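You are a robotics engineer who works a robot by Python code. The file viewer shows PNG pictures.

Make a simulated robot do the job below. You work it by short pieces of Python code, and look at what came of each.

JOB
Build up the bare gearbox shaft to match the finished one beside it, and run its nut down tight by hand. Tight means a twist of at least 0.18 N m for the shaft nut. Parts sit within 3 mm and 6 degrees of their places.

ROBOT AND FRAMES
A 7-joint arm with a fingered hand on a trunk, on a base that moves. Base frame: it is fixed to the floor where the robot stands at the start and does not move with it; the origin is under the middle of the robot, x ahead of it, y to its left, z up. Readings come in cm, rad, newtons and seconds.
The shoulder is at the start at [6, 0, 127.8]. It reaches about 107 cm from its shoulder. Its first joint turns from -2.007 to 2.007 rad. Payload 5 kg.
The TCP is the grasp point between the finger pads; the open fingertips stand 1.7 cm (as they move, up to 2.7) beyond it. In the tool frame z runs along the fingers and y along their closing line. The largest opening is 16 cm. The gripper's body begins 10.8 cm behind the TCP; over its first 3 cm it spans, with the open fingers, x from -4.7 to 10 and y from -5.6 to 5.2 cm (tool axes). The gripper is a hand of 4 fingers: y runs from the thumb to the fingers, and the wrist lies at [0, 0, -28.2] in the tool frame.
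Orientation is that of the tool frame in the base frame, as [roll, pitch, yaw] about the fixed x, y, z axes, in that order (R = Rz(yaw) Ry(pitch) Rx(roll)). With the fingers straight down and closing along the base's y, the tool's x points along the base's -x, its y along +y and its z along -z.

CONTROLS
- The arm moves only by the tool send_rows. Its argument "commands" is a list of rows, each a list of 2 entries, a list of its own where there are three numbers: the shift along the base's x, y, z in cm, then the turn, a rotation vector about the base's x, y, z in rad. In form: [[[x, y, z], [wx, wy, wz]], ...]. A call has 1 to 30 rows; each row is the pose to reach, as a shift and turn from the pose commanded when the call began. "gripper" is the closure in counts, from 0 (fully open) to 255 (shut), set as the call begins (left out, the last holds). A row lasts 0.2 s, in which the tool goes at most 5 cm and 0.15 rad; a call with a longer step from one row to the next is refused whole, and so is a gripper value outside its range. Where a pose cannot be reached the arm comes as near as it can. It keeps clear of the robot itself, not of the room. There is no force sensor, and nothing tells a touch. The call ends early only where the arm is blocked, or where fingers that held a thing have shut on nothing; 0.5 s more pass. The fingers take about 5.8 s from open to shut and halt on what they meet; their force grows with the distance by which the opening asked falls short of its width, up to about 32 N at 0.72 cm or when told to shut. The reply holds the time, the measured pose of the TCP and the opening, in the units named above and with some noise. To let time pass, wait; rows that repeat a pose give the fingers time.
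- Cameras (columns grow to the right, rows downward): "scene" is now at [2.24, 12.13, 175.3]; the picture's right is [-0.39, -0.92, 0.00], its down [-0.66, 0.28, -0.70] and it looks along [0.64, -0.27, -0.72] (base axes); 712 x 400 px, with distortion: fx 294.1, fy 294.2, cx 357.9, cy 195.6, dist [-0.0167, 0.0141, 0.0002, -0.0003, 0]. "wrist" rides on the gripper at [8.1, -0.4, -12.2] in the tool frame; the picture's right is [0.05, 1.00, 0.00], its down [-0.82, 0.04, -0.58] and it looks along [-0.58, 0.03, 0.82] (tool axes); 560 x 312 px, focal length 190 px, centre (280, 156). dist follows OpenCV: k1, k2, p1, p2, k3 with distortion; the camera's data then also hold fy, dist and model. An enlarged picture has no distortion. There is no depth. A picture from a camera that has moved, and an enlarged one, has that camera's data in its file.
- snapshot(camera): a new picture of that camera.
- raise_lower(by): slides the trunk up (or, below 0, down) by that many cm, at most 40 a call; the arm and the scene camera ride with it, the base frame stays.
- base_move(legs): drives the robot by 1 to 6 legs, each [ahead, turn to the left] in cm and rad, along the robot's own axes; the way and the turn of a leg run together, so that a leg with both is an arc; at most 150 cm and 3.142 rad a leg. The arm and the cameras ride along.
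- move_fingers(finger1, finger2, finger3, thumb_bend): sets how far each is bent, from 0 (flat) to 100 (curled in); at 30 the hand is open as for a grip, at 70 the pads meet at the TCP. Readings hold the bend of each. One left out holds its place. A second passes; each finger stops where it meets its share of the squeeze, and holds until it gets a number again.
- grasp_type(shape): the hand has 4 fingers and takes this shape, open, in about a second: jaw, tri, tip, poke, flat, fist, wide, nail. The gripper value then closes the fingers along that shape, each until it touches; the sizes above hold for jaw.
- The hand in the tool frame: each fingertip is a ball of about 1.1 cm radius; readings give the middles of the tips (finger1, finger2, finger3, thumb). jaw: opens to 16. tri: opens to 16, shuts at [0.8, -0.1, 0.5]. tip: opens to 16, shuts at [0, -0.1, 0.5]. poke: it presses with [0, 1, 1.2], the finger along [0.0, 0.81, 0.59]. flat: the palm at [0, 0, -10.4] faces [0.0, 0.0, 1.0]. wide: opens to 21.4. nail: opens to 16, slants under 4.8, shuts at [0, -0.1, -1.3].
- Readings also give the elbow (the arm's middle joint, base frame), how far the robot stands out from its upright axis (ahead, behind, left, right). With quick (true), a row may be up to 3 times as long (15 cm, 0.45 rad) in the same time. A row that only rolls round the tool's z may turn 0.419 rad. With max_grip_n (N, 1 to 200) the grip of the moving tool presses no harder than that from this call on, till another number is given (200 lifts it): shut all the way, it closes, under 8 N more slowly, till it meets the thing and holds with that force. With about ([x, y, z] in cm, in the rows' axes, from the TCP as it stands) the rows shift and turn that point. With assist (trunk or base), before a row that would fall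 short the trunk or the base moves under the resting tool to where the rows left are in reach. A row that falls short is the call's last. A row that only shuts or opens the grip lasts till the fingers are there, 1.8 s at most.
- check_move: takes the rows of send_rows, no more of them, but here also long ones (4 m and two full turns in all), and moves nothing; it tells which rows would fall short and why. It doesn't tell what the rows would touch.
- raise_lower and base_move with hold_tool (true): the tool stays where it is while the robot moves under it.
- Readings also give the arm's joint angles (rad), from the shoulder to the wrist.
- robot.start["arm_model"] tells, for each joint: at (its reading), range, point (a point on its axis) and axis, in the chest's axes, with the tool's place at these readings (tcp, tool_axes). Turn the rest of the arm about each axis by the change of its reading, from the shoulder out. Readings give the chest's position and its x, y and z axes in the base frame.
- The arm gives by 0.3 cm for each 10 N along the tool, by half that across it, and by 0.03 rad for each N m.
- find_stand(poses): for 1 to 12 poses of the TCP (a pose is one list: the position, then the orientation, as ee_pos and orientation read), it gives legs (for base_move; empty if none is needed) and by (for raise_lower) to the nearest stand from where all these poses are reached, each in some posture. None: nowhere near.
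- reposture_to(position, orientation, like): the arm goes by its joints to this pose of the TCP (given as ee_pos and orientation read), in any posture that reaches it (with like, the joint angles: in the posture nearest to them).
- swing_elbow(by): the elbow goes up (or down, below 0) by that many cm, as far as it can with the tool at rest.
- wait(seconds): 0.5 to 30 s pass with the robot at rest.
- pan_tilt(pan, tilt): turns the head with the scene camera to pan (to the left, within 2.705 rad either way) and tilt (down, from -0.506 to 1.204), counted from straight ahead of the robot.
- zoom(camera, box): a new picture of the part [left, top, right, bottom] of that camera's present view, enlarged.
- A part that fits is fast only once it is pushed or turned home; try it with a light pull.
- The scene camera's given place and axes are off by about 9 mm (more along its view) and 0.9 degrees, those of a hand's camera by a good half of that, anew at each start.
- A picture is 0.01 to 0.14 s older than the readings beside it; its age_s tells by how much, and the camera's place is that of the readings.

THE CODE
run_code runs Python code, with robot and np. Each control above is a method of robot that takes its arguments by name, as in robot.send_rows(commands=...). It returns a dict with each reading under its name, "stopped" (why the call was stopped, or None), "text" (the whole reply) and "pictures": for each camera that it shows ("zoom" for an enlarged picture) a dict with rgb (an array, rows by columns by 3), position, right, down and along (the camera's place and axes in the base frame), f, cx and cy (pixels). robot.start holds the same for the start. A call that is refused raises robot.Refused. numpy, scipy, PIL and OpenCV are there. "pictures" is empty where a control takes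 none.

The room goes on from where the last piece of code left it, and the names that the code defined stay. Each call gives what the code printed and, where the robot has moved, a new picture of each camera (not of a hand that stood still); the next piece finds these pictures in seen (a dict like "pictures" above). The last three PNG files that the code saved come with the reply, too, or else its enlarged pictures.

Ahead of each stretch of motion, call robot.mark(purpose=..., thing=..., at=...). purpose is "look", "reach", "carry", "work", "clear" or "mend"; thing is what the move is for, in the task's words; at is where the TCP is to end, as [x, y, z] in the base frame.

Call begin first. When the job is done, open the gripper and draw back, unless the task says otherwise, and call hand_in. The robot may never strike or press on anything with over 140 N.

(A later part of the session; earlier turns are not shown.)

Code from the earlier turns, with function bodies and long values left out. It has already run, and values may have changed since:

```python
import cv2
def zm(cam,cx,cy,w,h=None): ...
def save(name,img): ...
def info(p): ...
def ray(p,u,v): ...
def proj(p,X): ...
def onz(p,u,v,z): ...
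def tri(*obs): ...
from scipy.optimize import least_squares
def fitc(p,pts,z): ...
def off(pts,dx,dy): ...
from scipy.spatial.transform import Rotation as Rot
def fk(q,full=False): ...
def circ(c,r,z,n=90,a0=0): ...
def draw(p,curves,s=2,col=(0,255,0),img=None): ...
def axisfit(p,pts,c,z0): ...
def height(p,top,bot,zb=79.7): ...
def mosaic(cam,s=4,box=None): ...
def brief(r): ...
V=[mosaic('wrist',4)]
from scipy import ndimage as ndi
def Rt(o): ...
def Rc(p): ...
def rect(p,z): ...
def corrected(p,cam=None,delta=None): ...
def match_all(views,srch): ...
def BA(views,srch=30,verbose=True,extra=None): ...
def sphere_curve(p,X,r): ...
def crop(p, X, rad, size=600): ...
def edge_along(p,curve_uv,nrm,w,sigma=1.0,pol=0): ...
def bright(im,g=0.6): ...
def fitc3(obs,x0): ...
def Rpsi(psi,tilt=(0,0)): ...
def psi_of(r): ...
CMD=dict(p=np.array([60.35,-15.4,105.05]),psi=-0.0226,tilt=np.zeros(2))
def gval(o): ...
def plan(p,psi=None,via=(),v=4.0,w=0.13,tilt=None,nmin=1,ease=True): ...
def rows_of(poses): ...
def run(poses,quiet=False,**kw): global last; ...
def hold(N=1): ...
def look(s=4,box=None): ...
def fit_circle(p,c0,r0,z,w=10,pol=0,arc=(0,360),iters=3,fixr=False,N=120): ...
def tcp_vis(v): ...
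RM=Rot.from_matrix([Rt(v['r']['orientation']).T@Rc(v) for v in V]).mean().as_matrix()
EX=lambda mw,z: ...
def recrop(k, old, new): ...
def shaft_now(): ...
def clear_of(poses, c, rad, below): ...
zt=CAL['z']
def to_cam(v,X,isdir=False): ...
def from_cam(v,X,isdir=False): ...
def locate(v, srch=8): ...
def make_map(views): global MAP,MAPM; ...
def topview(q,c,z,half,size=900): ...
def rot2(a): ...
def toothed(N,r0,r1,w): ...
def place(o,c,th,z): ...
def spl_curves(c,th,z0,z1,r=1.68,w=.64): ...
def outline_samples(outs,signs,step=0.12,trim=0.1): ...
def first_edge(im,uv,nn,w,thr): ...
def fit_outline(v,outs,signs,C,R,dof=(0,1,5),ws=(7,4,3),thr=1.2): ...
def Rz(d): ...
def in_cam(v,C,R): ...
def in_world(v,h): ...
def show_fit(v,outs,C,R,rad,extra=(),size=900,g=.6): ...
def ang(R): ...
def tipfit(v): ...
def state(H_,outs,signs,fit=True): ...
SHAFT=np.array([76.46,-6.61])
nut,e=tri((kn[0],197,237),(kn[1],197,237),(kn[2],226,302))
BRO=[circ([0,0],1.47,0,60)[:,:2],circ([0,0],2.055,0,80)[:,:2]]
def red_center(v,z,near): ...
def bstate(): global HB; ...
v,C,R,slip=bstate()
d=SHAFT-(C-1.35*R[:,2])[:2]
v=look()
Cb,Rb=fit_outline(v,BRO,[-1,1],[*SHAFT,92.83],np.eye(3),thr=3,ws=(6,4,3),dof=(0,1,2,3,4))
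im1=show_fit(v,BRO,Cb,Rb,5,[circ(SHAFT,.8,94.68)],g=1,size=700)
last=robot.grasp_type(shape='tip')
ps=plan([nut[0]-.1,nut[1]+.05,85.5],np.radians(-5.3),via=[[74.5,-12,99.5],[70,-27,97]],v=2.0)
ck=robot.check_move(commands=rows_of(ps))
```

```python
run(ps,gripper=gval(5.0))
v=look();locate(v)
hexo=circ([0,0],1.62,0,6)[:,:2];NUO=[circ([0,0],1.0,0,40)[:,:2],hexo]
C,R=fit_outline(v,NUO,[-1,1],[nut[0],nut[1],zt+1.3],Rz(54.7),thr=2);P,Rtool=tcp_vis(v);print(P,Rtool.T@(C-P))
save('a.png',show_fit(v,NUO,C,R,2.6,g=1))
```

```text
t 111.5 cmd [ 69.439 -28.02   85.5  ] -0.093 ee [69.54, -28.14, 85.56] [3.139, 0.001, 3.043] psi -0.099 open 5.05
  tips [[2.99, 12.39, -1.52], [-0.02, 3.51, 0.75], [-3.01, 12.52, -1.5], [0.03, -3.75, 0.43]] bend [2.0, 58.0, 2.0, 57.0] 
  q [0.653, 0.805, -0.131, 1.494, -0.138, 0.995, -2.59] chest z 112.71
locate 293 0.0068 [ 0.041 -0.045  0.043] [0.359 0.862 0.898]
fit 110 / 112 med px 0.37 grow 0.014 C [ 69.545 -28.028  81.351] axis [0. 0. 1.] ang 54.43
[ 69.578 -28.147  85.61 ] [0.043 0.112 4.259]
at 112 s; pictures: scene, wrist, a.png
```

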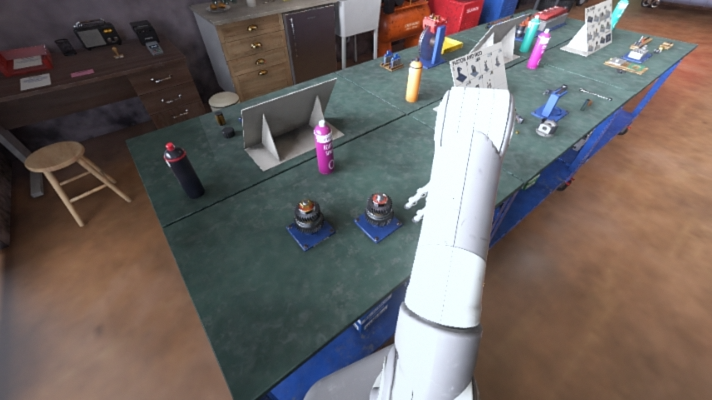

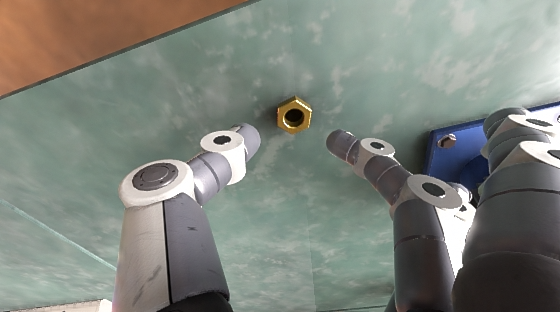

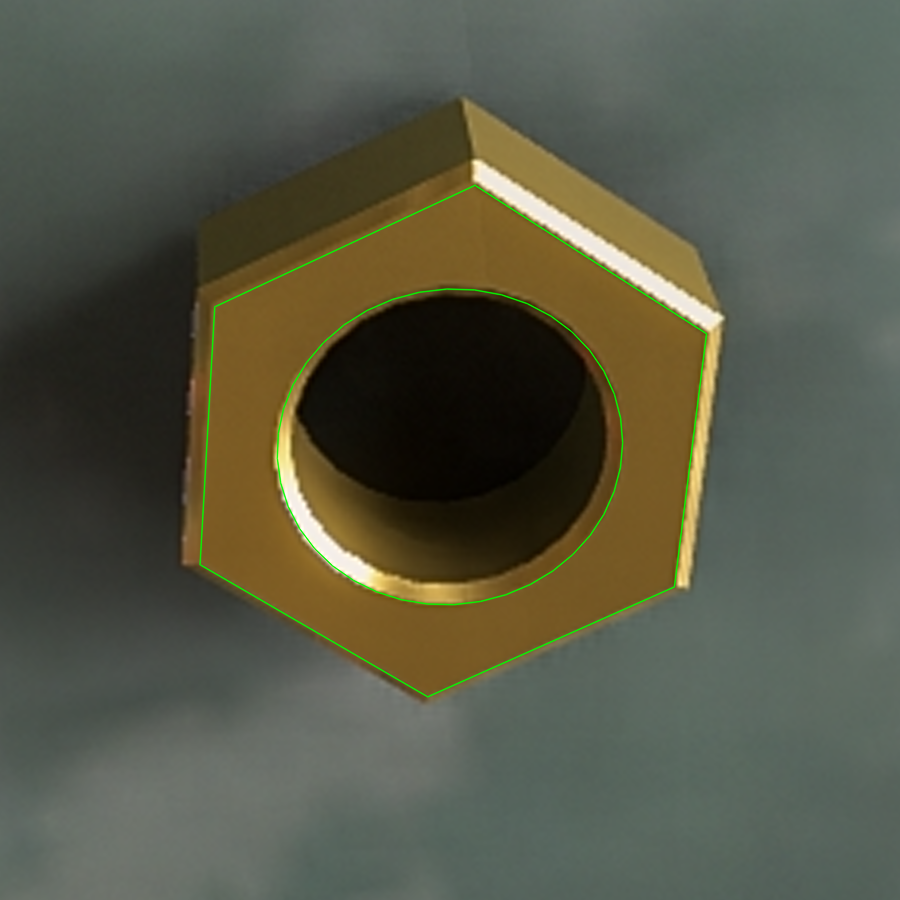

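```python
NUO=[circ([0,0],0.99,0,40)[:,:2],circ([0,0],1.636,0,6)[:,:2]]
def regress(views,key):
    A_=[];y=[]
    for w in views:
        q=corrected(w);Rw=tcp_vis(w)[1]
        ref=np.array(w['r']['ee_pos']) if key=='ee' else w['cmd']['p'] if key=='cmd' else w['position']-(Rc(w)@RM.T)@np.array([8.1,-.4,-12.2])
        A_.append(np.c_[np.eye(2),Rw[:2,:2]]);y.append((tcp_vis(w)[0]-ref)[:2])
    A_=np.vstack(A_);y=np.concatenate(y);x,*_=np.linalg.lstsq(A_,y,rcond=None);e=y-A_@x
    print(key,'base',x[:2],'tool',x[2:],'rms',round(e.std(),3),'sd',np.sqrt(np.diag(np.linalg.inv(A_.T@A_)))*e.std());return x
vs=[w for w in V[7:] if 'delta' in w]
for key in ('ee','cmd','cam'): regress(vs+(V[1:4] if key!='cmd' else []),key)
p1=CMD['p']+[-.03,.11,0];p1[2]=81.66
run(plan(p1,v=1.2),gripper=gval(4.3))
v=look();locate(v)
C,R=fit_outline(v,NUO,[-1,1],C,R,thr=2,dof=range(6));P,Rtool=tcp_vis(v);print(P,Rtool.T@(C-P))
tips=np.array(v['r']['fingertips'])@Rtool.T+P;q=corrected(v)
save('a.png',show_fit(v,NUO,C,R,5,[sphere_curve(q,tips[i],r_) for i,r_ in ((1,1.1),(3,1.3))],g=1))
```

```text
ee base [ 0.139 -0.039] tool [0.098 0.03 ] rms 0.057 sd [0.02 0.02 0.02 0.02]
cmd base [ 0.229 -0.224] tool [0.186 0.051] rms 0.059 sd [0.029 0.029 0.029 0.029]
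cam base [0.076 0.084] tool [0.085 0.094] rms 0.065 sd [0.023 0.023 0.023 0.023]
t 112.9 cmd [ 69.409 -27.91   81.66 ] -0.093 ee [69.65, -28.13, 81.87] [3.14, 0.001, 3.042] psi -0.1 open 4.23
  tips [[3.1, 12.32, -1.3], [-0.04, 3.34, 0.58], [-3.01, 12.52, -1.5], [0.01, -3.44, 0.32]] bend [2.0, 59.0, 1.0, 59.0] 
  q [0.661, 0.862, -0.117, 1.496, -0.115, 0.92, -2.566] chest z 112.71
locate 198 0.0094 [ 0.065 -0.02  -0.038] [-0.695 -0.425  0.993]
fit 101 / 112 med px 0.46 grow 0.01 C [ 69.247 -28.079  81.869] axis [ 0.082 -0.026  0.996] ang 54.35
[ 69.51  -28.073  81.879] [ 0.261 -0.031  0.01 ]
at 113 s; pictures: scene, wrist, a.png
```

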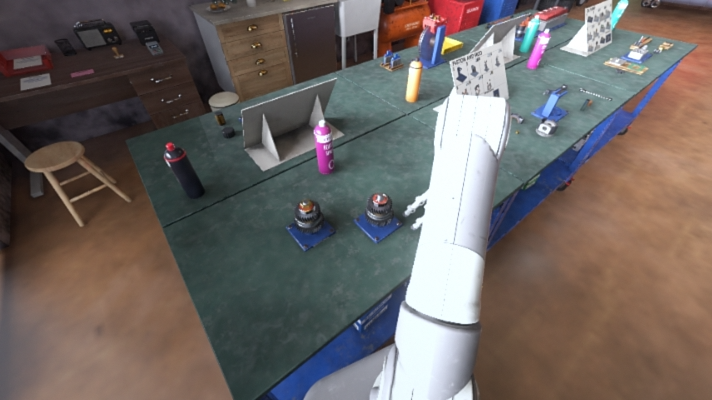

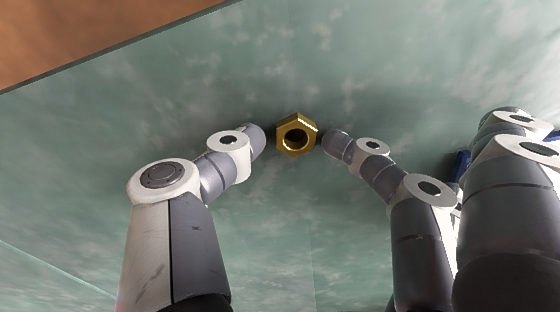

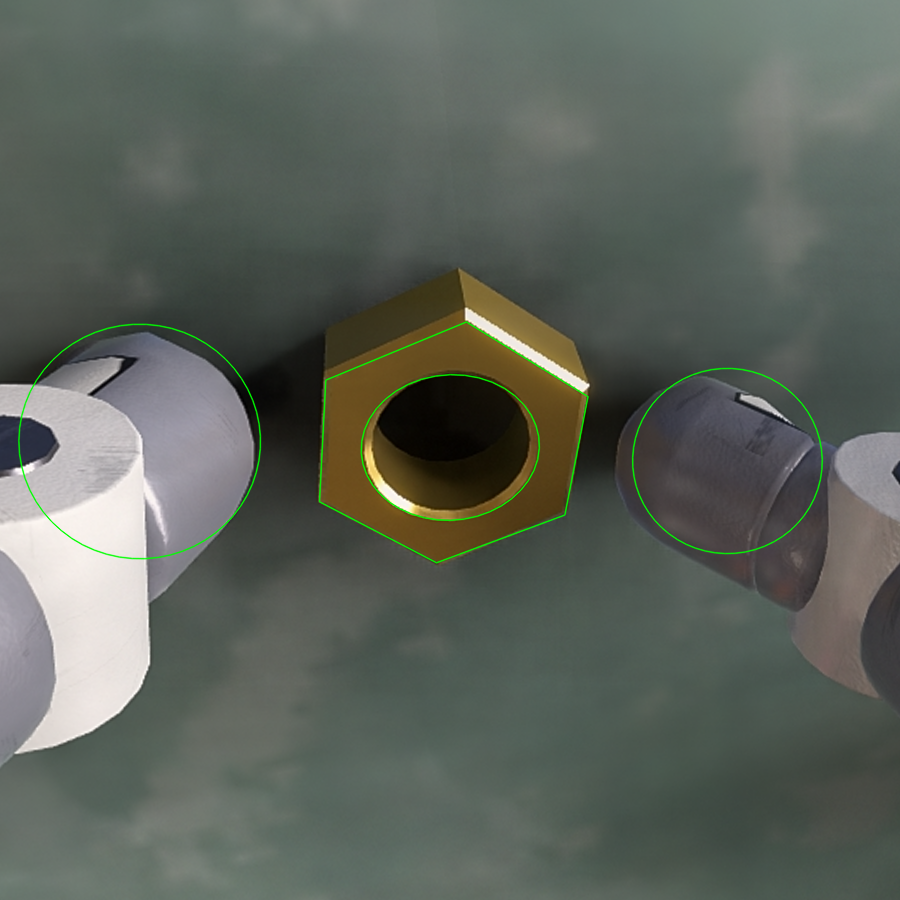

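```python
from scipy.spatial import ConvexHull
NH=1.3
def nut_verts():
    return np.vstack([circ([0,0],r_,z,6)[:6] for r_,z in ((1.64,0),(1.732,-.08),(1.732,-NH+.08),(1.64,-NH))])
def nut_samples(q,C,R):
    Vt=nut_verts();uv=proj(q,C+Vt@R.T);h=ConvexHull(uv).vertices;cen=uv.mean(0);P=[];Nn=[]
    for a,b in zip(h,np.roll(h,-1)):
        L=np.linalg.norm(uv[b]-uv[a])
        if L<10: continue
        nn=np.array([uv[b,1]-uv[a,1],uv[a,0]-uv[b,0]])/L;nn*=np.sign(nn@(uv[a]-cen))
        for s in np.arange(4,L-3,4)/L: P.append(Vt[a]*(1-s)+Vt[b]*s);Nn.append(nn)
    cl=R.T@(q['position']-C);az=np.arctan2(cl[1],cl[0])
    for a0,z in ((az,-.08),(az+np.pi,-NH+.08)):
        for a in a0+np.radians(np.linspace(-52,52,22)):
            p=np.array([.91*np.cos(a),.91*np.sin(a),z]);tg=proj(q,C+R@(p+.01*np.array([-np.sin(a),np.cos(a),0])))-proj(q,C+R@p)
            nn=np.array([tg[1],-tg[0]])/np.linalg.norm(tg);nn*=np.sign(nn@(proj(q,C+R@[0,0,z])-proj(q,C+R@p)))
            P.append(p);Nn.append(nn)
    return np.array(P),np.array(Nn)
def fit_nut(v,C,R,dof=range(6),ws=(10,6,3,3),bore=True,quiet=False):
    q=corrected(v);im=cv2.GaussianBlur(q['rgb'].astype(np.float32),(0,0),.7);C=np.array(C,float);dof=list(dof)
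    Y=np.clip(np.minimum(im[...,0]-im[...,2],1.6*(im[...,1]-im[...,2]))/(im.sum(2)/3+25),0,.55)
    for w in ws:
        P,nn=nut_samples(q,C,R)
        if not bore: P,nn=P[:-44],nn[:-44]
        uv=proj(q,C+P@R.T);s=np.arange(-w-2,w+2.01,.5);G_=uv[:,None,:]+s[None,:,None]*nn[:,None,:]-.5
        pr=ndi.map_coordinates(Y,[G_[...,1],G_[...,0]],order=1,mode='nearest');gy=-ndi.gaussian_filter1d(pr,3,axis=1,order=1,mode='nearest')
        pc=np.stack([ndi.map_coordinates(im[...,k],[G_[...,1],G_[...,0]],order=1,mode='nearest') for k in range(3)],-1)
        gc=np.linalg.norm(ndi.gaussian_filter1d(pc,1.2,axis=1,order=1,mode='nearest'),axis=2)
        sc_=np.maximum(gy,0)*gc;i=np.clip(sc_.argmax(1),1,len(s)-2);j=np.arange(len(i))
        d=s[i]+np.clip(.25*(sc_[j,i-1]-sc_[j,i+1])/np.minimum(sc_[j,i-1]-2*sc_[j,i]+sc_[j,i+1],-1e-9),-.5,.5);ok=gy[j,i]>.012
        def ap(x):
            y=np.zeros(6);y[dof]=x;return C+y[:3],Rot.from_rotvec(y[3:]).as_matrix()@R
        def res(x):
            c_,r_=ap(x);return (np.sum((proj(q,c_+P@r_.T)-uv)*nn,1)-d)[ok]
        so=least_squares(res,np.zeros(len(dof)),loss='cauchy',f_scale=.8,x_scale='jac');C,R=ap(so.x)
    if not quiet: print('nut',ok.sum(),'/',len(ok),'med px',round(np.median(np.abs(so.fun)),2),'C',C,'axis',R[:,2],'ang',round(ang(R)%60,2))
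    return C,R
def show_nut(v,C,R,rad=4,size=800):
    k=crop(corrected(v),C,rad,size)
    cur=[C+circ([0,0],r_,z,6)@R.T for r_,z in ((1.732,-.08),(1.732,-NH+.08))]+[C+circ([0,0],.91,z)@R.T for z in (-.08,)]
    return draw(k,[circ(SHAFT,.8,94.68)],s=1,col=(0,255,255),img=draw(k,cur,s=1))
C,R=fit_nut(v,[69.545,-28.03,zt+1.3],Rz(54.4),dof=(0,1,5));fit_nut(v,C,R);fit_nut(V[-2],C,R)
im1=show_nut(v,C,R)
if np.linalg.norm(C[:2]-tcp_vis(v)[0][:2])<.2:
    run(hold(1),gripper=255,max_grip_n=12)
    v=look();locate(v);C,R=fit_nut(v,C,R);P,Rtool=tcp_vis(v);print(P,Rtool.T@(C-P))
save('a.png',np.hstack([im1,show_nut(v,C,R)]))
```

```text
nut 173 / 173 med px 0.24 C [ 69.525 -28.025  81.351] axis [0. 0. 1.] ang 54.26
nut 173 / 173 med px 0.18 C [ 69.513 -28.02   81.371] axis [-0.002  0.009  1.   ] ang 54.16
nut 152 / 152 med px 0.18 C [ 69.532 -28.018  81.345] axis [0.001 0.005 1.   ] ang 54.17
t 114.4 cmd [ 69.409 -27.91   81.66 ] -0.093 ee [69.64, -28.09, 81.84] [-3.14, 0.002, 3.045] psi -0.097 open 2.65
  tips [[2.98, 11.29, -0.54], [0.08, 2.2, 0.6], [-2.98, 11.41, -0.69], [-0.05, -2.65, 0.37]] bend [12.0, 65.0, 11.0, 63.0] 
  q [0.658, 0.86, -0.119, 1.501, -0.115, 0.915, -2.562] chest z 112.7
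locate 173 0.0092 [-0.003 -0.062 -0.016] [-0.169  1.491 -0.594]
nut 148 / 173 med px 0.24 C [ 69.49  -28.214  81.359] axis [-0.006 -0.013  1.   ] ang 54.82
[ 69.497 -28.033  81.833] [-0.01  -0.179  0.475]
at 114 s; pictures: scene, wrist, a.png
```

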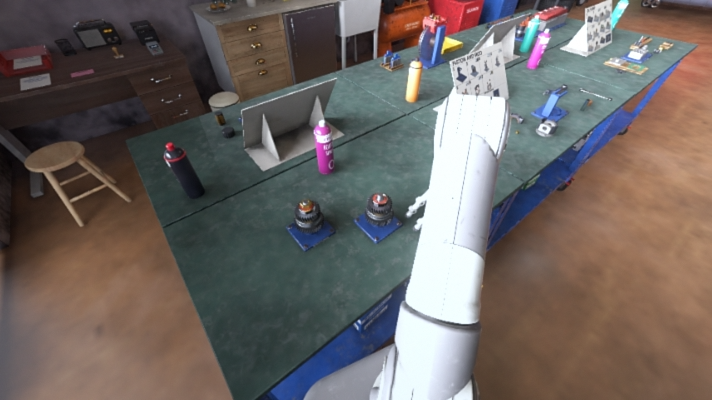

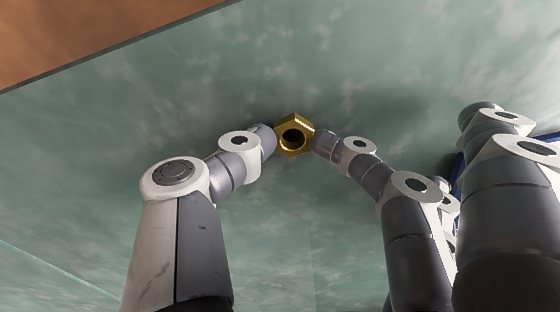

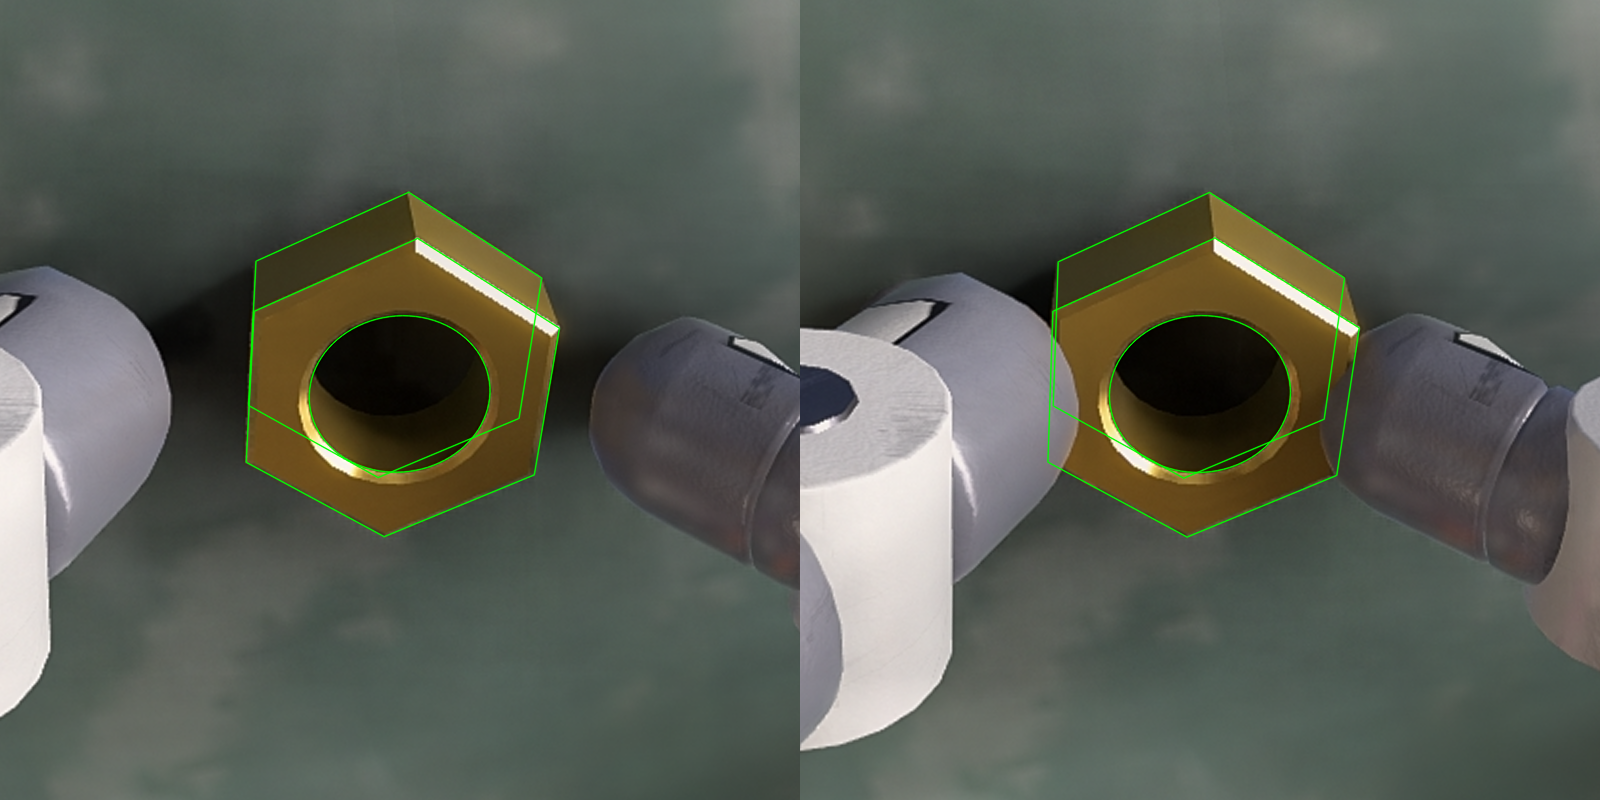

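```python
HN=in_cam(v,C,R)
def nstate(bore=True,dof=range(6)):
    global HN
    v=look();locate(v);C,R=in_world(v,HN);print('rigid',C,R[:,2],round(ang(R)%60,2));C0=C.copy()
    C,R=fit_nut(v,C,R,bore=bore,dof=dof);P,Rtool=tcp_vis(v);print('tcp',P,'nut in tool',Rtool.T@(C-P),Rtool.T@R[:,2])
    return v,C,R,np.linalg.norm(C-C0)
def cmd_for(xy,o_tool,psi):
    # commanded xy that puts the point o_tool (about the seen TCP) at xy
    Rw=Rpsi(psi)[:2,:2];return np.asarray(xy)-CB-Rw@(CT+np.asarray(o_tool)[:2])
x=regress([w for w in V[7:] if 'delta' in w],'cmd');CB,CT=x[:2],x[2:]
robot.mark(purpose='carry',thing='shaft nut',at=[76.4,-6.5,96.4])
p0=CMD['p'].copy()
run(plan(p0+[0,0,2.4],v=.8))
v,C,R,slip=nstate();print('slip',slip)
if slip<.15 and R[2,2]>.997:
    HN=in_cam(v,C,R);P,Rtool=tcp_vis(v);tg=cmd_for(SHAFT,Rtool.T@(C-NH*R[:,2]-P),.2);print(tg)
    p0=CMD['p']
    ps=plan([*tg,97.0],.2,via=[[p0[0],p0[1],98],[70.5,-25,101],[*tg,101.5]],v=3.0)
    print(np.array([p for p,_,_ in ps]))
    ck=robot.check_move(commands=rows_of(ps));print(ck['text'])
    if 'every row' in ck['text']:
        run(ps);v,C,R,slip=nstate();print('slip',slip)
save('a.png',show_nut(v,C,R))
```

```text
cmd base [ 0.236 -0.21 ] tool [0.172 0.044] rms 0.058 sd [0.022 0.022 0.022 0.022]
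t 115.8 cmd [ 69.409 -27.91   84.06 ] -0.093 ee [69.52, -28.0, 84.23] [3.141, 0.002, 3.045] psi -0.097 open 2.64
  tips [[3.01, 9.78, 0.44], [0.08, 2.2, 0.6], [-3.04, 9.35, 0.55], [-0.05, -2.65, 0.37]] bend [24.0, 65.0, 27.0, 63.0] 
  q [0.66, 0.822, -0.119, 1.503, -0.134, 0.96, -2.574] chest z 112.7
locate 227 0.0089 [ 0.087 -0.005 -0.047] [-1.277  0.853 -1.684]
rigid [ 69.474 -28.168  83.668] [-0.006 -0.016  1.   ] 54.81
nut 137 / 174 med px 0.21 C [ 69.478 -28.166  83.641] axis [-0.016 -0.016  1.   ] ang 54.74
tcp [ 69.48  -27.99   84.145] nut in tool [-0.015 -0.176  0.504] [ 0.014 -0.017 -1.   ]
slip 0.027282149649596205
[76.339 -6.266]
[[ 69.412 -27.903  85.17 ]
 [ 69.44  -27.825  87.388]
 [ 69.541 -27.536  90.145]
 [ 69.764 -26.879  92.828]
 [ 70.172 -25.65   95.272]
 [ 70.782 -23.784  97.217]
 [ 71.528 -21.475  98.548]
 [ 72.336 -18.952  99.363]
 [ 73.168 -16.34   99.789]
 [ 74.004 -13.698  99.9  ]
 [ 74.836 -11.06   99.704]
 [ 75.646  -8.48   99.101]
 [ 76.214  -6.664  98.001]
 [ 76.339  -6.266  97.   ]]
every row is in reach
fingertips at the last pose, as now bent (base frame): [[71.5, 2.6, 96.7], [76.0, -4.2, 96.5], [77.5, 3.4, 96.6], [76.9, -8.9, 96.7]]
t 119.1 cmd [76.339 -6.266 97.   ] 0.2 ee [76.28, -6.24, 97.18] [3.138, -0.001, -2.944] psi 0.198 open 2.64
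  tips [[3.01, 9.78, 0.44], [0.08, 2.2, 0.6], [-3.04, 9.35, 0.55], [-0.05, -2.65, 0.37]] bend [24.0, 65.0, 27.0, 63.0] 
  q [0.349, 0.497, -0.028, 1.689, -0.286, 1.121, -2.477] chest z 112.71
locate 372 0.0058 [-0.016 -0.025 -0.089] [-1.284  0.075  0.305]
rigid [76.346 -6.532 96.677] [-0.009 -0.022  1.   ] 11.55
nut 147 / 173 med px 0.38 C [76.364 -6.528 96.645] axis [-0.008 -0.02   1.   ] ang 11.44
tcp [76.3   -6.361 97.182] nut in tool [-0.031 -0.177  0.536] [ 0.013 -0.016 -1.   ]
slip 0.036481545095627385
at 119 s; pictures: scene, wrist, a.png
```

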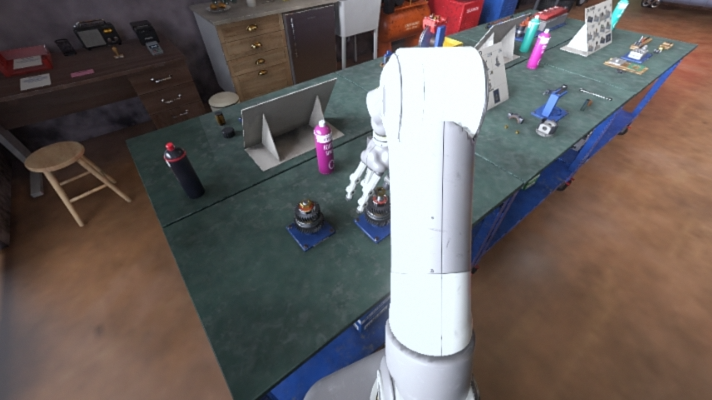

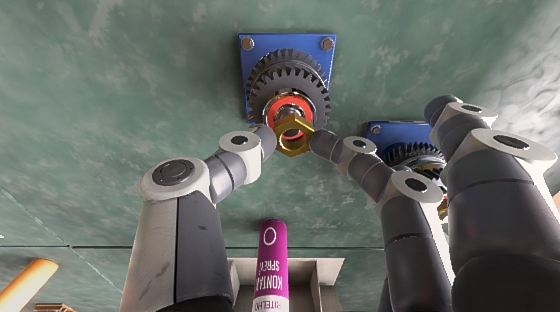

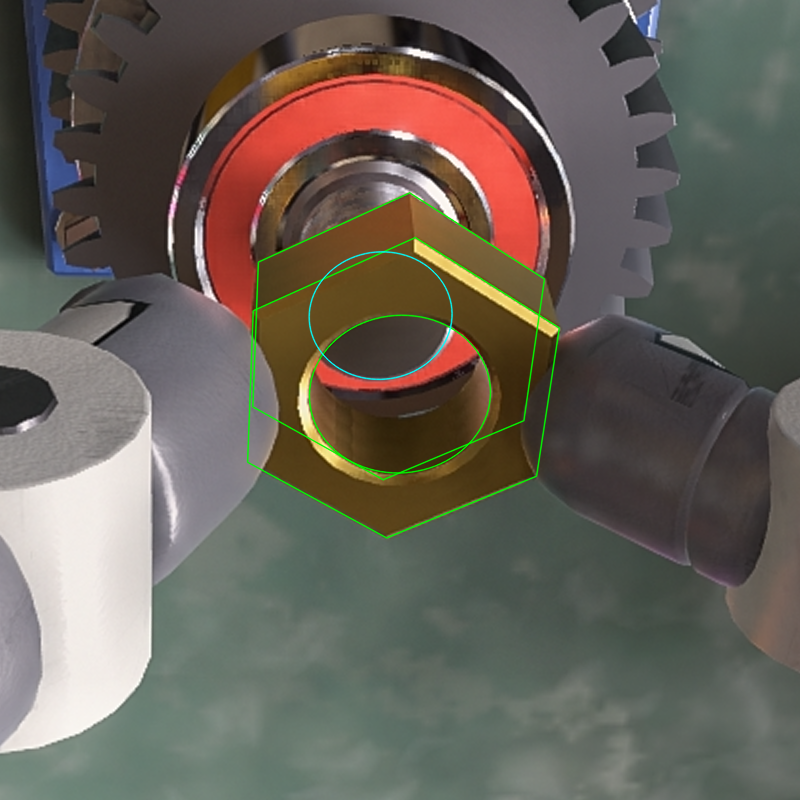

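```python
HN=in_cam(v,C,R)
p1=CMD['p']+[.10,-.07,-.55]
run(plan(p1,tilt=[-.022,.008],nmin=3,via=[[p1[0],p1[1],96.9]]))
v,C,R,slip=nstate();B_=C-NH*R[:,2];d=SHAFT-B_[:2];print('bottom',B_,'off',d)
if np.linalg.norm(d)<.07:
    HN=in_cam(v,C,R)
    run(plan(CMD['p']+[d[0]*.8,d[1]*.8,94.38-B_[2]],nmin=3,ease=False))
    v,C,R,slip=nstate(bore=False);B_=C-NH*R[:,2];d=SHAFT-B_[:2];print('bottom',B_,'off',d)
save('a.png',show_nut(v,C,R))
```

```text
t 120.3 cmd [76.439 -6.336 96.45 ] 0.2 ee [76.53, -6.46, 96.5] [-3.12, -0.01, -2.945] psi 0.197 open 2.64
  tips [[3.01, 9.78, 0.44], [0.08, 2.2, 0.6], [-3.04, 9.35, 0.55], [-0.05, -2.65, 0.37]] bend [24.0, 65.0, 27.0, 63.0] 
  q [0.33, 0.508, -0.037, 1.693, -0.304, 1.096, -2.443] chest z 112.71
locate 372 0.005 [ 0.071 -0.075  0.029] [-0.231  0.086 -0.524]
rigid [76.606 -6.649 95.995] [-0.005  0.006  1.   ] 11.46
nut 144 / 173 med px 0.25 C [76.606 -6.649 96.002] axis [-0.001  0.014  1.   ] ang 11.38
tcp [76.542 -6.469 96.526] nut in tool [-0.032 -0.177  0.527] [ 0.007 -0.009 -1.   ]
bottom [76.607 -6.668 94.703] off [-0.147  0.058]
at 120 s; pictures: scene, wrist, a.png
```

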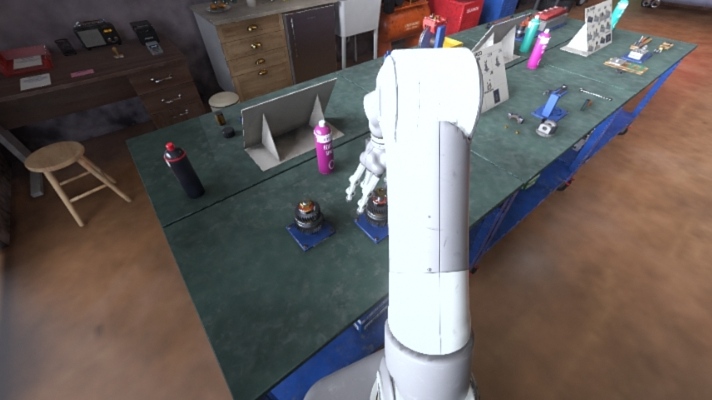

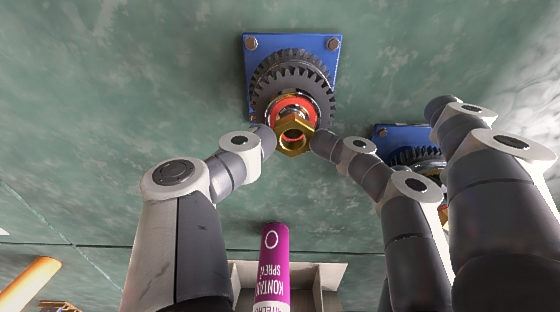

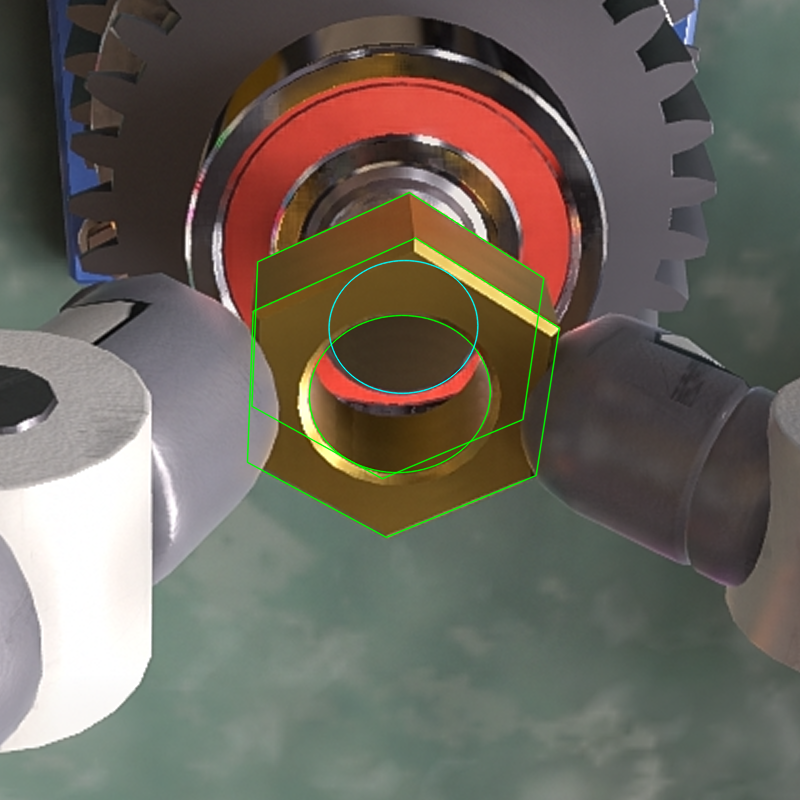

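```python
HN=in_cam(v,C,R)
run(plan(CMD['p']+[-.10,.04,-.04],tilt=[-.018,.008]))
v,C,R,slip=nstate();B_=C-NH*R[:,2];d=SHAFT-B_[:2];print('bottom',B_,'off',d)
if np.linalg.norm(d)<.08:
    HN=in_cam(v,C,R)
    run(plan(CMD['p']+[d[0]*.7,d[1]*.7,94.36-B_[2]],nmin=3,ease=False))
    v,C,R,slip=nstate(bore=False);B_=C-NH*R[:,2];d=SHAFT-B_[:2];print('bottom',B_,'off',d)
save('a.png',show_nut(v,C,R))
```

```text
t 121.0 cmd [76.339 -6.296 96.41 ] 0.2 ee [76.44, -6.36, 96.42] [-3.12, -0.01, -2.945] psi 0.197 open 2.64
  tips [[3.01, 9.78, 0.44], [0.08, 2.2, 0.6], [-3.04, 9.35, 0.55], [-0.05, -2.65, 0.37]] bend [24.0, 65.0, 27.0, 63.0] 
  q [0.33, 0.504, -0.037, 1.7, -0.302, 1.093, -2.442] chest z 112.71
locate 375 0.0046 [ 0.035 -0.017 -0.029] [0.627 0.715 1.324]
rigid [76.455 -6.59  95.934] [-0.001  0.014  1.   ] 11.38
nut 137 / 173 med px 0.37 C [76.448 -6.594 95.948] axis [0.    0.011 1.   ] ang 11.31
tcp [76.393 -6.408 96.456] nut in tool [-0.022 -0.182  0.513] [ 0.007 -0.011 -1.   ]
bottom [76.447 -6.608 94.648] off [ 0.013 -0.002]
t 121.8 cmd [76.347 -6.297 96.122] 0.2 ee [76.72, -6.36, 96.3] [-3.125, -0.015, -2.944] psi 0.198 open 2.64
  tips [[3.01, 9.78, 0.44], [0.08, 2.2, 0.6], [-3.04, 9.35, 0.55], [-0.05, -2.65, 0.37]] bend [24.0, 65.0, 27.0, 63.0] 
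  q [0.33, 0.515, -0.037, 1.689, -0.304, 1.103, -2.447] chest z 112.71
locate 376 0.0051 [-0.018 -0.051 -0.004] [-1.634 -0.526 -1.838]
rigid [76.514 -6.606 95.735] [0.008 0.007 1.   ] 11.31
nut 99 / 130 med px 0.15 C [76.517 -6.61  95.74 ] axis [0.019 0.008 1.   ] ang 11.39
tcp [76.462 -6.426 96.248] nut in tool [-0.026 -0.182  0.51 ] [-0.004 -0.013 -1.   ]
bottom [76.492 -6.619 94.44 ] off [-0.032  0.009]
at 122 s; pictures: scene, wrist, a.png
```

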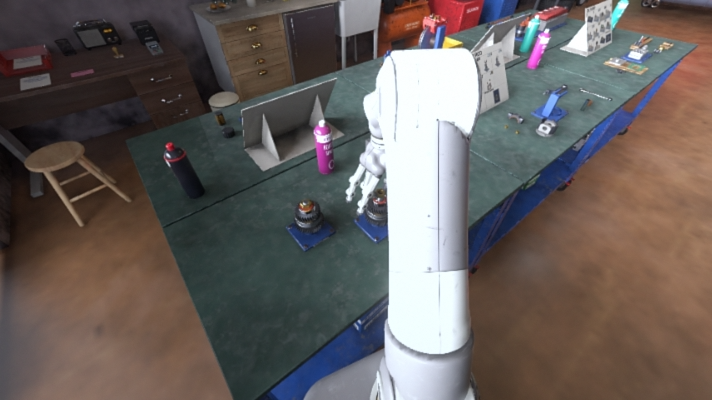

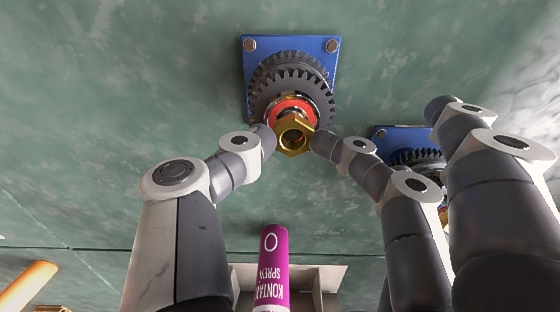

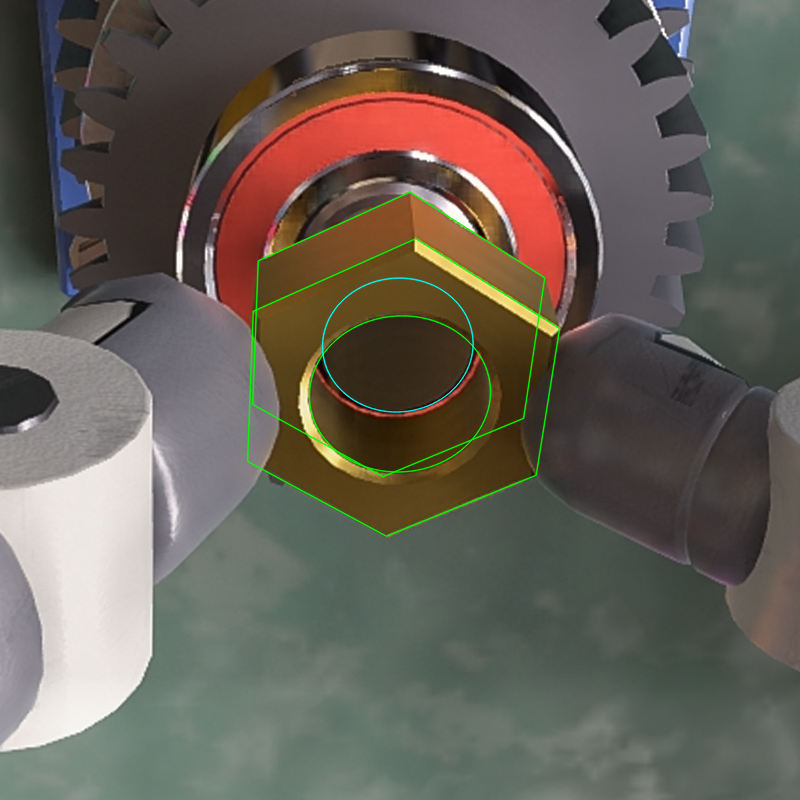

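```python
HN=in_cam(v,C,R)
CT=np.array([.125,.05])
def screw(dpsi,dz,o_tool,w=.36,tilt_fade=False,press=0.,shift=(0,0)):
    N=1
    while True:
        sp_=np.minimum(1,np.minimum(np.arange(N)+1,N-np.arange(N))/2.)
        if abs(dpsi)*sp_.max()/sp_.sum()<=w: break
        N+=1
    f=np.cumsum(sp_)/sp_.sum();ps0=CMD['psi'];e=CT+np.asarray(o_tool)[:2]
    cen=CMD['p'][:2]+Rpsi(ps0)[:2,:2]@e;out=[]
    for i,a in enumerate(f):
        ps_=ps0+a*dpsi;tl=rot2(a*dpsi)@CMD['tilt']*((1-a) if tilt_fade else 1)
        out.append((np.r_[cen+a*np.asarray(shift)-Rpsi(ps_)[:2,:2]@e,CMD['p'][2]+a*dz-press*min(1,(i+1)/2)],ps_,tl))
    return out
robot.mark(purpose='work',thing='shaft nut',at=[76.4,-6.5,95.9])
oN=np.array([-.026,-.175])
ps=screw(-2*np.pi/3,-.05,oN,w=.14,press=.1)
print(len(ps),robot.check_move(commands=rows_of(ps))['text'])
run(ps);print([l for l in last['text'].split('\n') if 'allow' in l])
v,C,R,slip=nstate(bore=False);B_=C-NH*R[:,2];d=SHAFT-B_[:2];print('bottom',B_,'off',d)
save('a.png',show_nut(v,C,R))
```

```text
16 every row is in reach
fingertips at the last pose, as now bent (base frame): [[86.7, -7.0, 95.5], [78.5, -7.4, 95.4], [84.4, -12.5, 95.4], [74.0, -5.8, 95.7]]
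t 125.3 cmd [76.362 -6.573 95.972] -1.894 ee [76.52, -6.78, 96.05] [-3.123, -0.012, 1.245] psi -1.897 open 2.64
  tips [[3.01, 9.78, 0.44], [0.08, 2.2, 0.6], [-3.04, 9.35, 0.55], [-0.05, -2.65, 0.37]] bend [24.0, 65.0, 27.0, 63.0] 
  q [0.01, 0.579, -0.494, 1.67, 0.005, 1.168, -0.635] chest z 112.7
["joints allow a turn about the tool's z of: [5.061, -2.967]"]
locate 174 0.0049 [ 0.135  0.148 -0.041] [1.167 0.307 0.967]
rigid [76.513 -6.695 95.523] [ 0.    -0.018  1.   ] 11.5
nut 93 / 128 med px 0.23 C [76.51  -6.689 95.569] axis [-0.017 -0.04   0.999] ang 11.88
tcp [76.703 -6.74  96.029] nut in tool [-0.019 -0.19   0.463] [-0.031 -0.023 -0.999]
bottom [76.533 -6.637 94.271] off [-0.073  0.027]
at 125 s; pictures: scene, wrist, a.png
```

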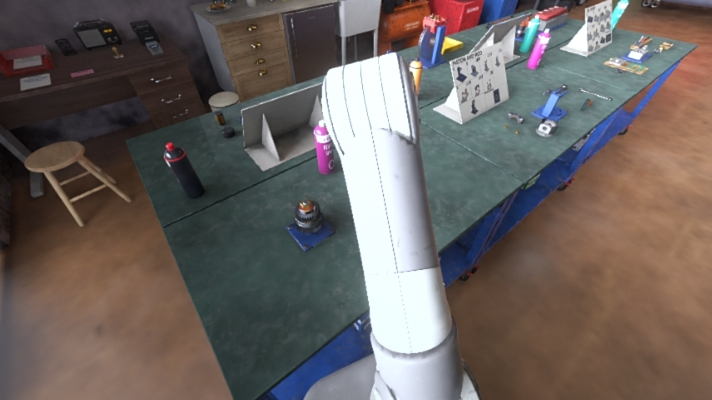

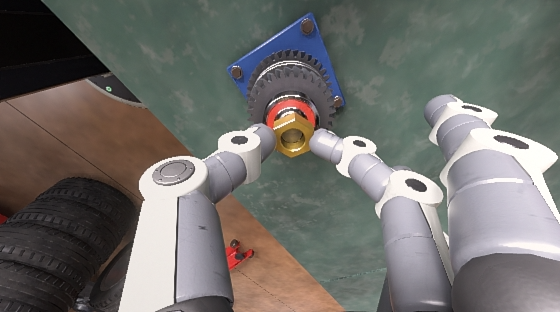

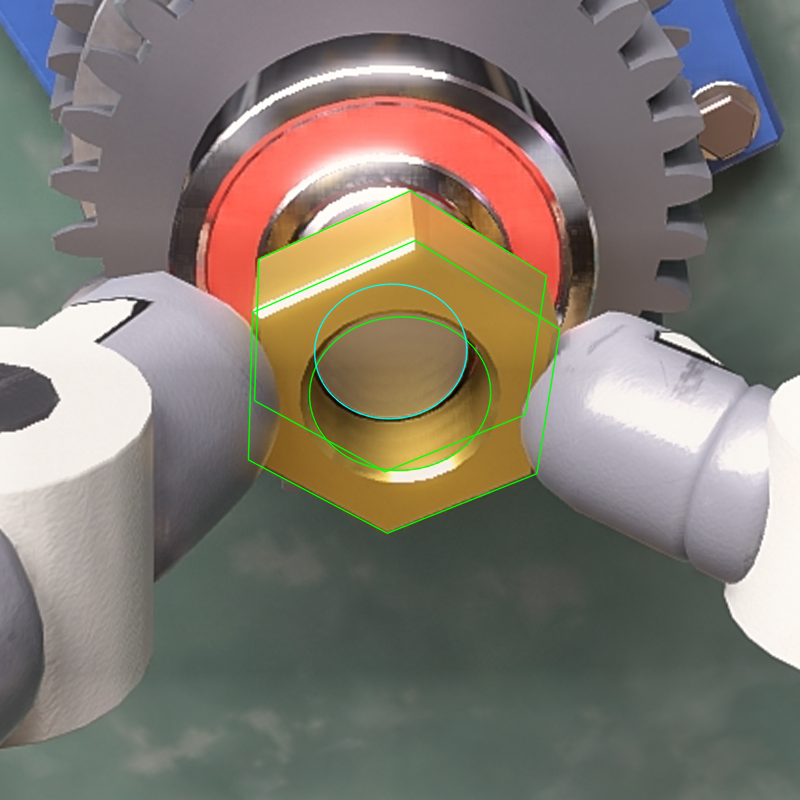

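```python
ps=screw(-5.63-CMD['psi'],-.2,oN,w=.25,press=.08,shift=[-.05,.04])
ck=robot.check_move(commands=rows_of(ps));print(len(ps),ck['text'])
try:
    run(ps);print([l for l in last['text'].split('\n') if 'allow' in l])
    v,C,R,slip=nstate(bore=False);B_=C-NH*R[:,2];d=SHAFT-B_[:2];print('bottom',B_,'off',d)
    save('a.png',show_nut(v,C,R))
except robot.Refused as ex: print('refused',ex)
```

```text
16 every row is in reach
fingertips at the last pose, as now bent (base frame): [[68.0, -0.4, 95.2], [75.0, -4.6, 95.1], [73.0, 2.9, 95.1], [77.9, -8.4, 95.4]]
t 128.8 cmd [76.228 -6.24  95.692] -5.63 ee [76.33, -6.38, 95.8] [-3.126, -0.008, -2.489] psi 0.653 open 2.63
  tips [[3.01, 9.78, 0.44], [0.08, 2.2, 0.6], [-3.04, 9.35, 0.55], [-0.05, -2.65, 0.37]] bend [24.0, 65.0, 27.0, 63.0] 
  q [-0.513, 1.094, -1.421, 1.712, 0.623, 1.62, 2.436] chest z 112.67
["joints allow a turn about the tool's z of: [1.396, -6.283]"]
locate 351 0.005 [0.126 0.044 0.046] [-2.332 -0.551  0.312]
rigid [76.419 -6.632 95.242] [0.009 0.011 1.   ] 37.53
nut 91 / 129 med px 0.21 C [76.391 -6.664 95.287] axis [-0.021 -0.034  0.999] ang 37.8
tcp [76.287 -6.491 95.749] nut in tool [ 0.018 -0.193  0.465] [ 0.047 -0.032 -0.998]
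bottom [76.418 -6.62  93.988] off [0.042 0.01 ]
at 129 s; pictures: scene, wrist, a.png
```

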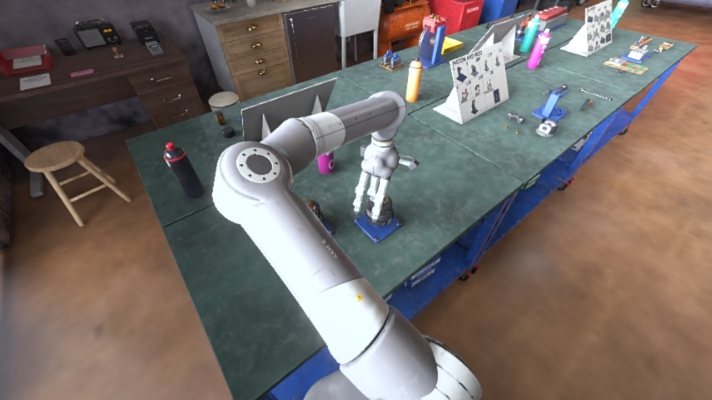

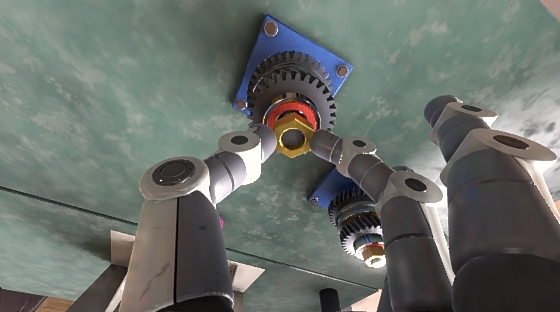

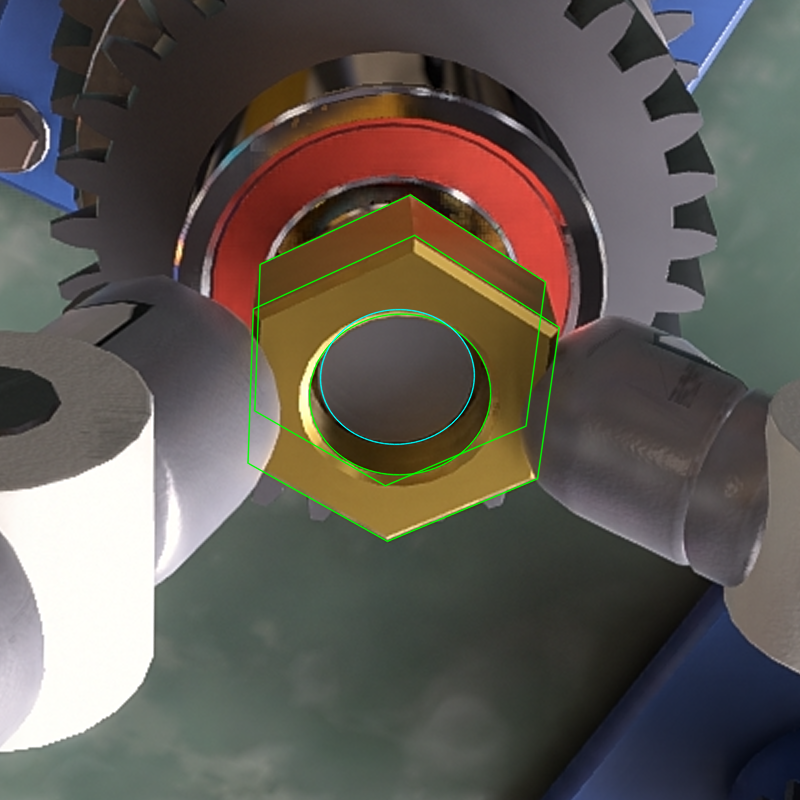

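```python
def nut_axis(v,z,a,show=True):
    # nut on the shaft: level and centred, only height and angle are free
    tp=SHAFT
    C,R=fit_nut(v,[*tp,z],Rz(a),dof=(0,1,2,5),bore=False,ws=(12,7,4,3))
    return C,R
Cn,Rn=nut_axis(v,C[2],ang(R))
run(hold(1),gripper=gval(4.7))
v=look();locate(v);Cn,Rn=nut_axis(v,Cn[2],ang(Rn));fit_nut(v,Cn,Rn,bore=False);print(tcp_vis(v)[0])
save('a.png',show_nut(v,Cn,Rn))
```

```text
nut 92 / 130 med px 0.4 C [76.404 -6.646 95.308] axis [0. 0. 1.] ang 37.58
t 130.2 cmd [76.228 -6.24  95.692] -5.63 ee [76.33, -6.37, 95.79] [-3.126, -0.008, -2.489] psi 0.653 open 4.66
  tips [[2.97, 12.42, -1.32], [0.02, 3.4, 0.67], [-2.94, 12.33, -1.32], [-0.02, -3.58, 0.45]] bend [2.0, 58.0, 1.0, 58.0] 
  q [-0.513, 1.094, -1.421, 1.712, 0.621, 1.62, 2.438] chest z 112.67
locate 354 0.005 [0.117 0.047 0.05 ] [-2.346 -0.629 -0.111]
nut 119 / 127 med px 0.2 C [76.444 -6.643 94.85 ] axis [0. 0. 1.] ang 37.94
nut 120 / 128 med px 0.14 C [76.44  -6.649 94.841] axis [-0.007 -0.013  1.   ] ang 38.01
[76.296 -6.475 95.743]
at 130 s; pictures: scene, wrist, a.png
```

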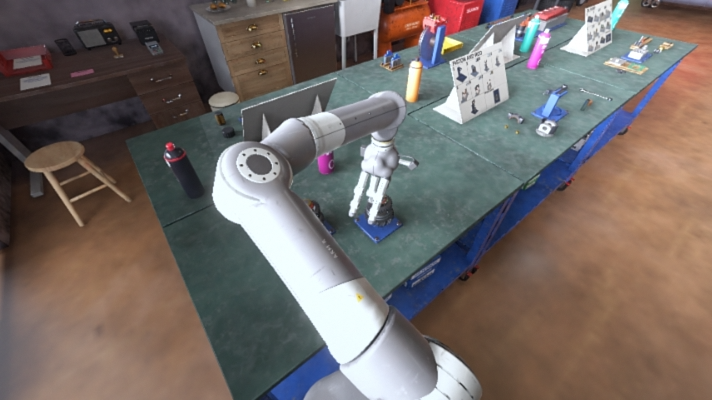

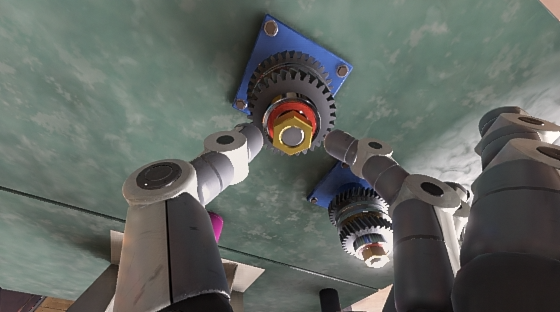

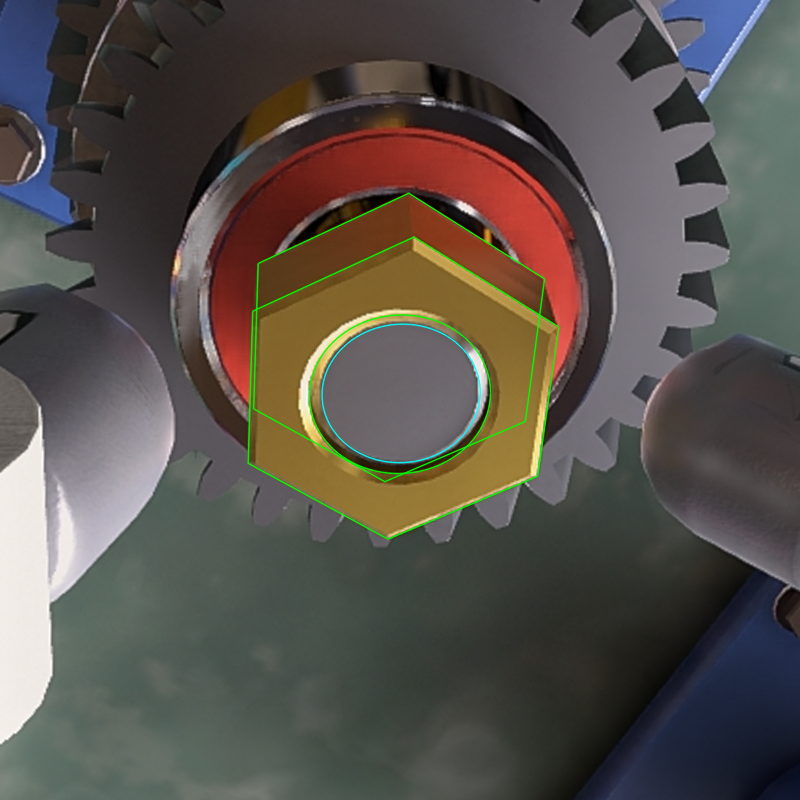

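```python
CB=np.array([.235,-.205]);CT=np.array([.14,.05])
def turn(psi1,z1,o_tool,w=.38,zfirst=0.,ramp=2.):
    ps0=CMD['psi'];dpsi=psi1-ps0;N=1
    while True:
        sp_=np.minimum(1,np.minimum(np.arange(N)+1,N-np.arange(N))/ramp)
        if abs(dpsi)*sp_.max()/sp_.sum()<=w: break
        N+=1
    f=np.cumsum(sp_)/sp_.sum();e0=CMD['p'][:2]-cmd_for(SHAFT,o_tool,ps0);out=[];z0=CMD['p'][2]
    for i,a in enumerate(f):
        ps_=ps0+a*dpsi;b=min(1,(i+1)/3)
        out.append((np.r_[cmd_for(SHAFT,o_tool,ps_)+e0*(1-b),z0-zfirst*b+a*(z1-z0+zfirst)],ps_,rot2(a*dpsi)@CMD['tilt']*(1-a)))
    return out
robot.mark(purpose='reach',thing='shaft nut',at=[76.4,-6.5,94.95])
ps=turn(np.radians(ang(Rn)%60),94.88,(0,-.08))
ck=robot.check_move(commands=rows_of(ps));print(len(ps),ck['text'])
if 'every row' in ck['text']:
    run(ps,gripper=gval(5.1));print(last['elbow'])
    v=look();locate(v);Cn,Rn=nut_axis(v,Cn[2],ang(Rn));P,Rtool=tcp_vis(v);o=Rtool.T@(Cn-P);print('tcp',P,o)
    if abs(o[0])<.25 and abs(o[1])<.35 and abs((ang(Rn)-np.degrees(psi_of(last))+30)%60-30)<6:
        run(hold(1),gripper=255,max_grip_n=20)
        v=look();locate(v);Cn,Rn=nut_axis(v,Cn[2],ang(Rn));P,Rtool=tcp_vis(v);o=Rtool.T@(Cn-P);print('tcp',P,o)
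save('a.png',show_nut(v,Cn,Rn))
```

```text
18 would fall short: row 9, 10, 11, 12, 13, 14 (row 9: joint 6, 7 at its end (1 is at the shoulder); short by 0.2 cm and 1.658 rad; another posture of the arm reaches the last pose; with assist the robot looks for a place from which the rows are in reach)
fingertips at the last pose, as now bent (base frame): [[66.4, 1.5, 96.4], [74.3, -3.7, 94.4], [71.1, 5.2, 96.4], [78.6, -9.3, 94.5]]
at 130 s; pictures: scene, wrist, a.png
```

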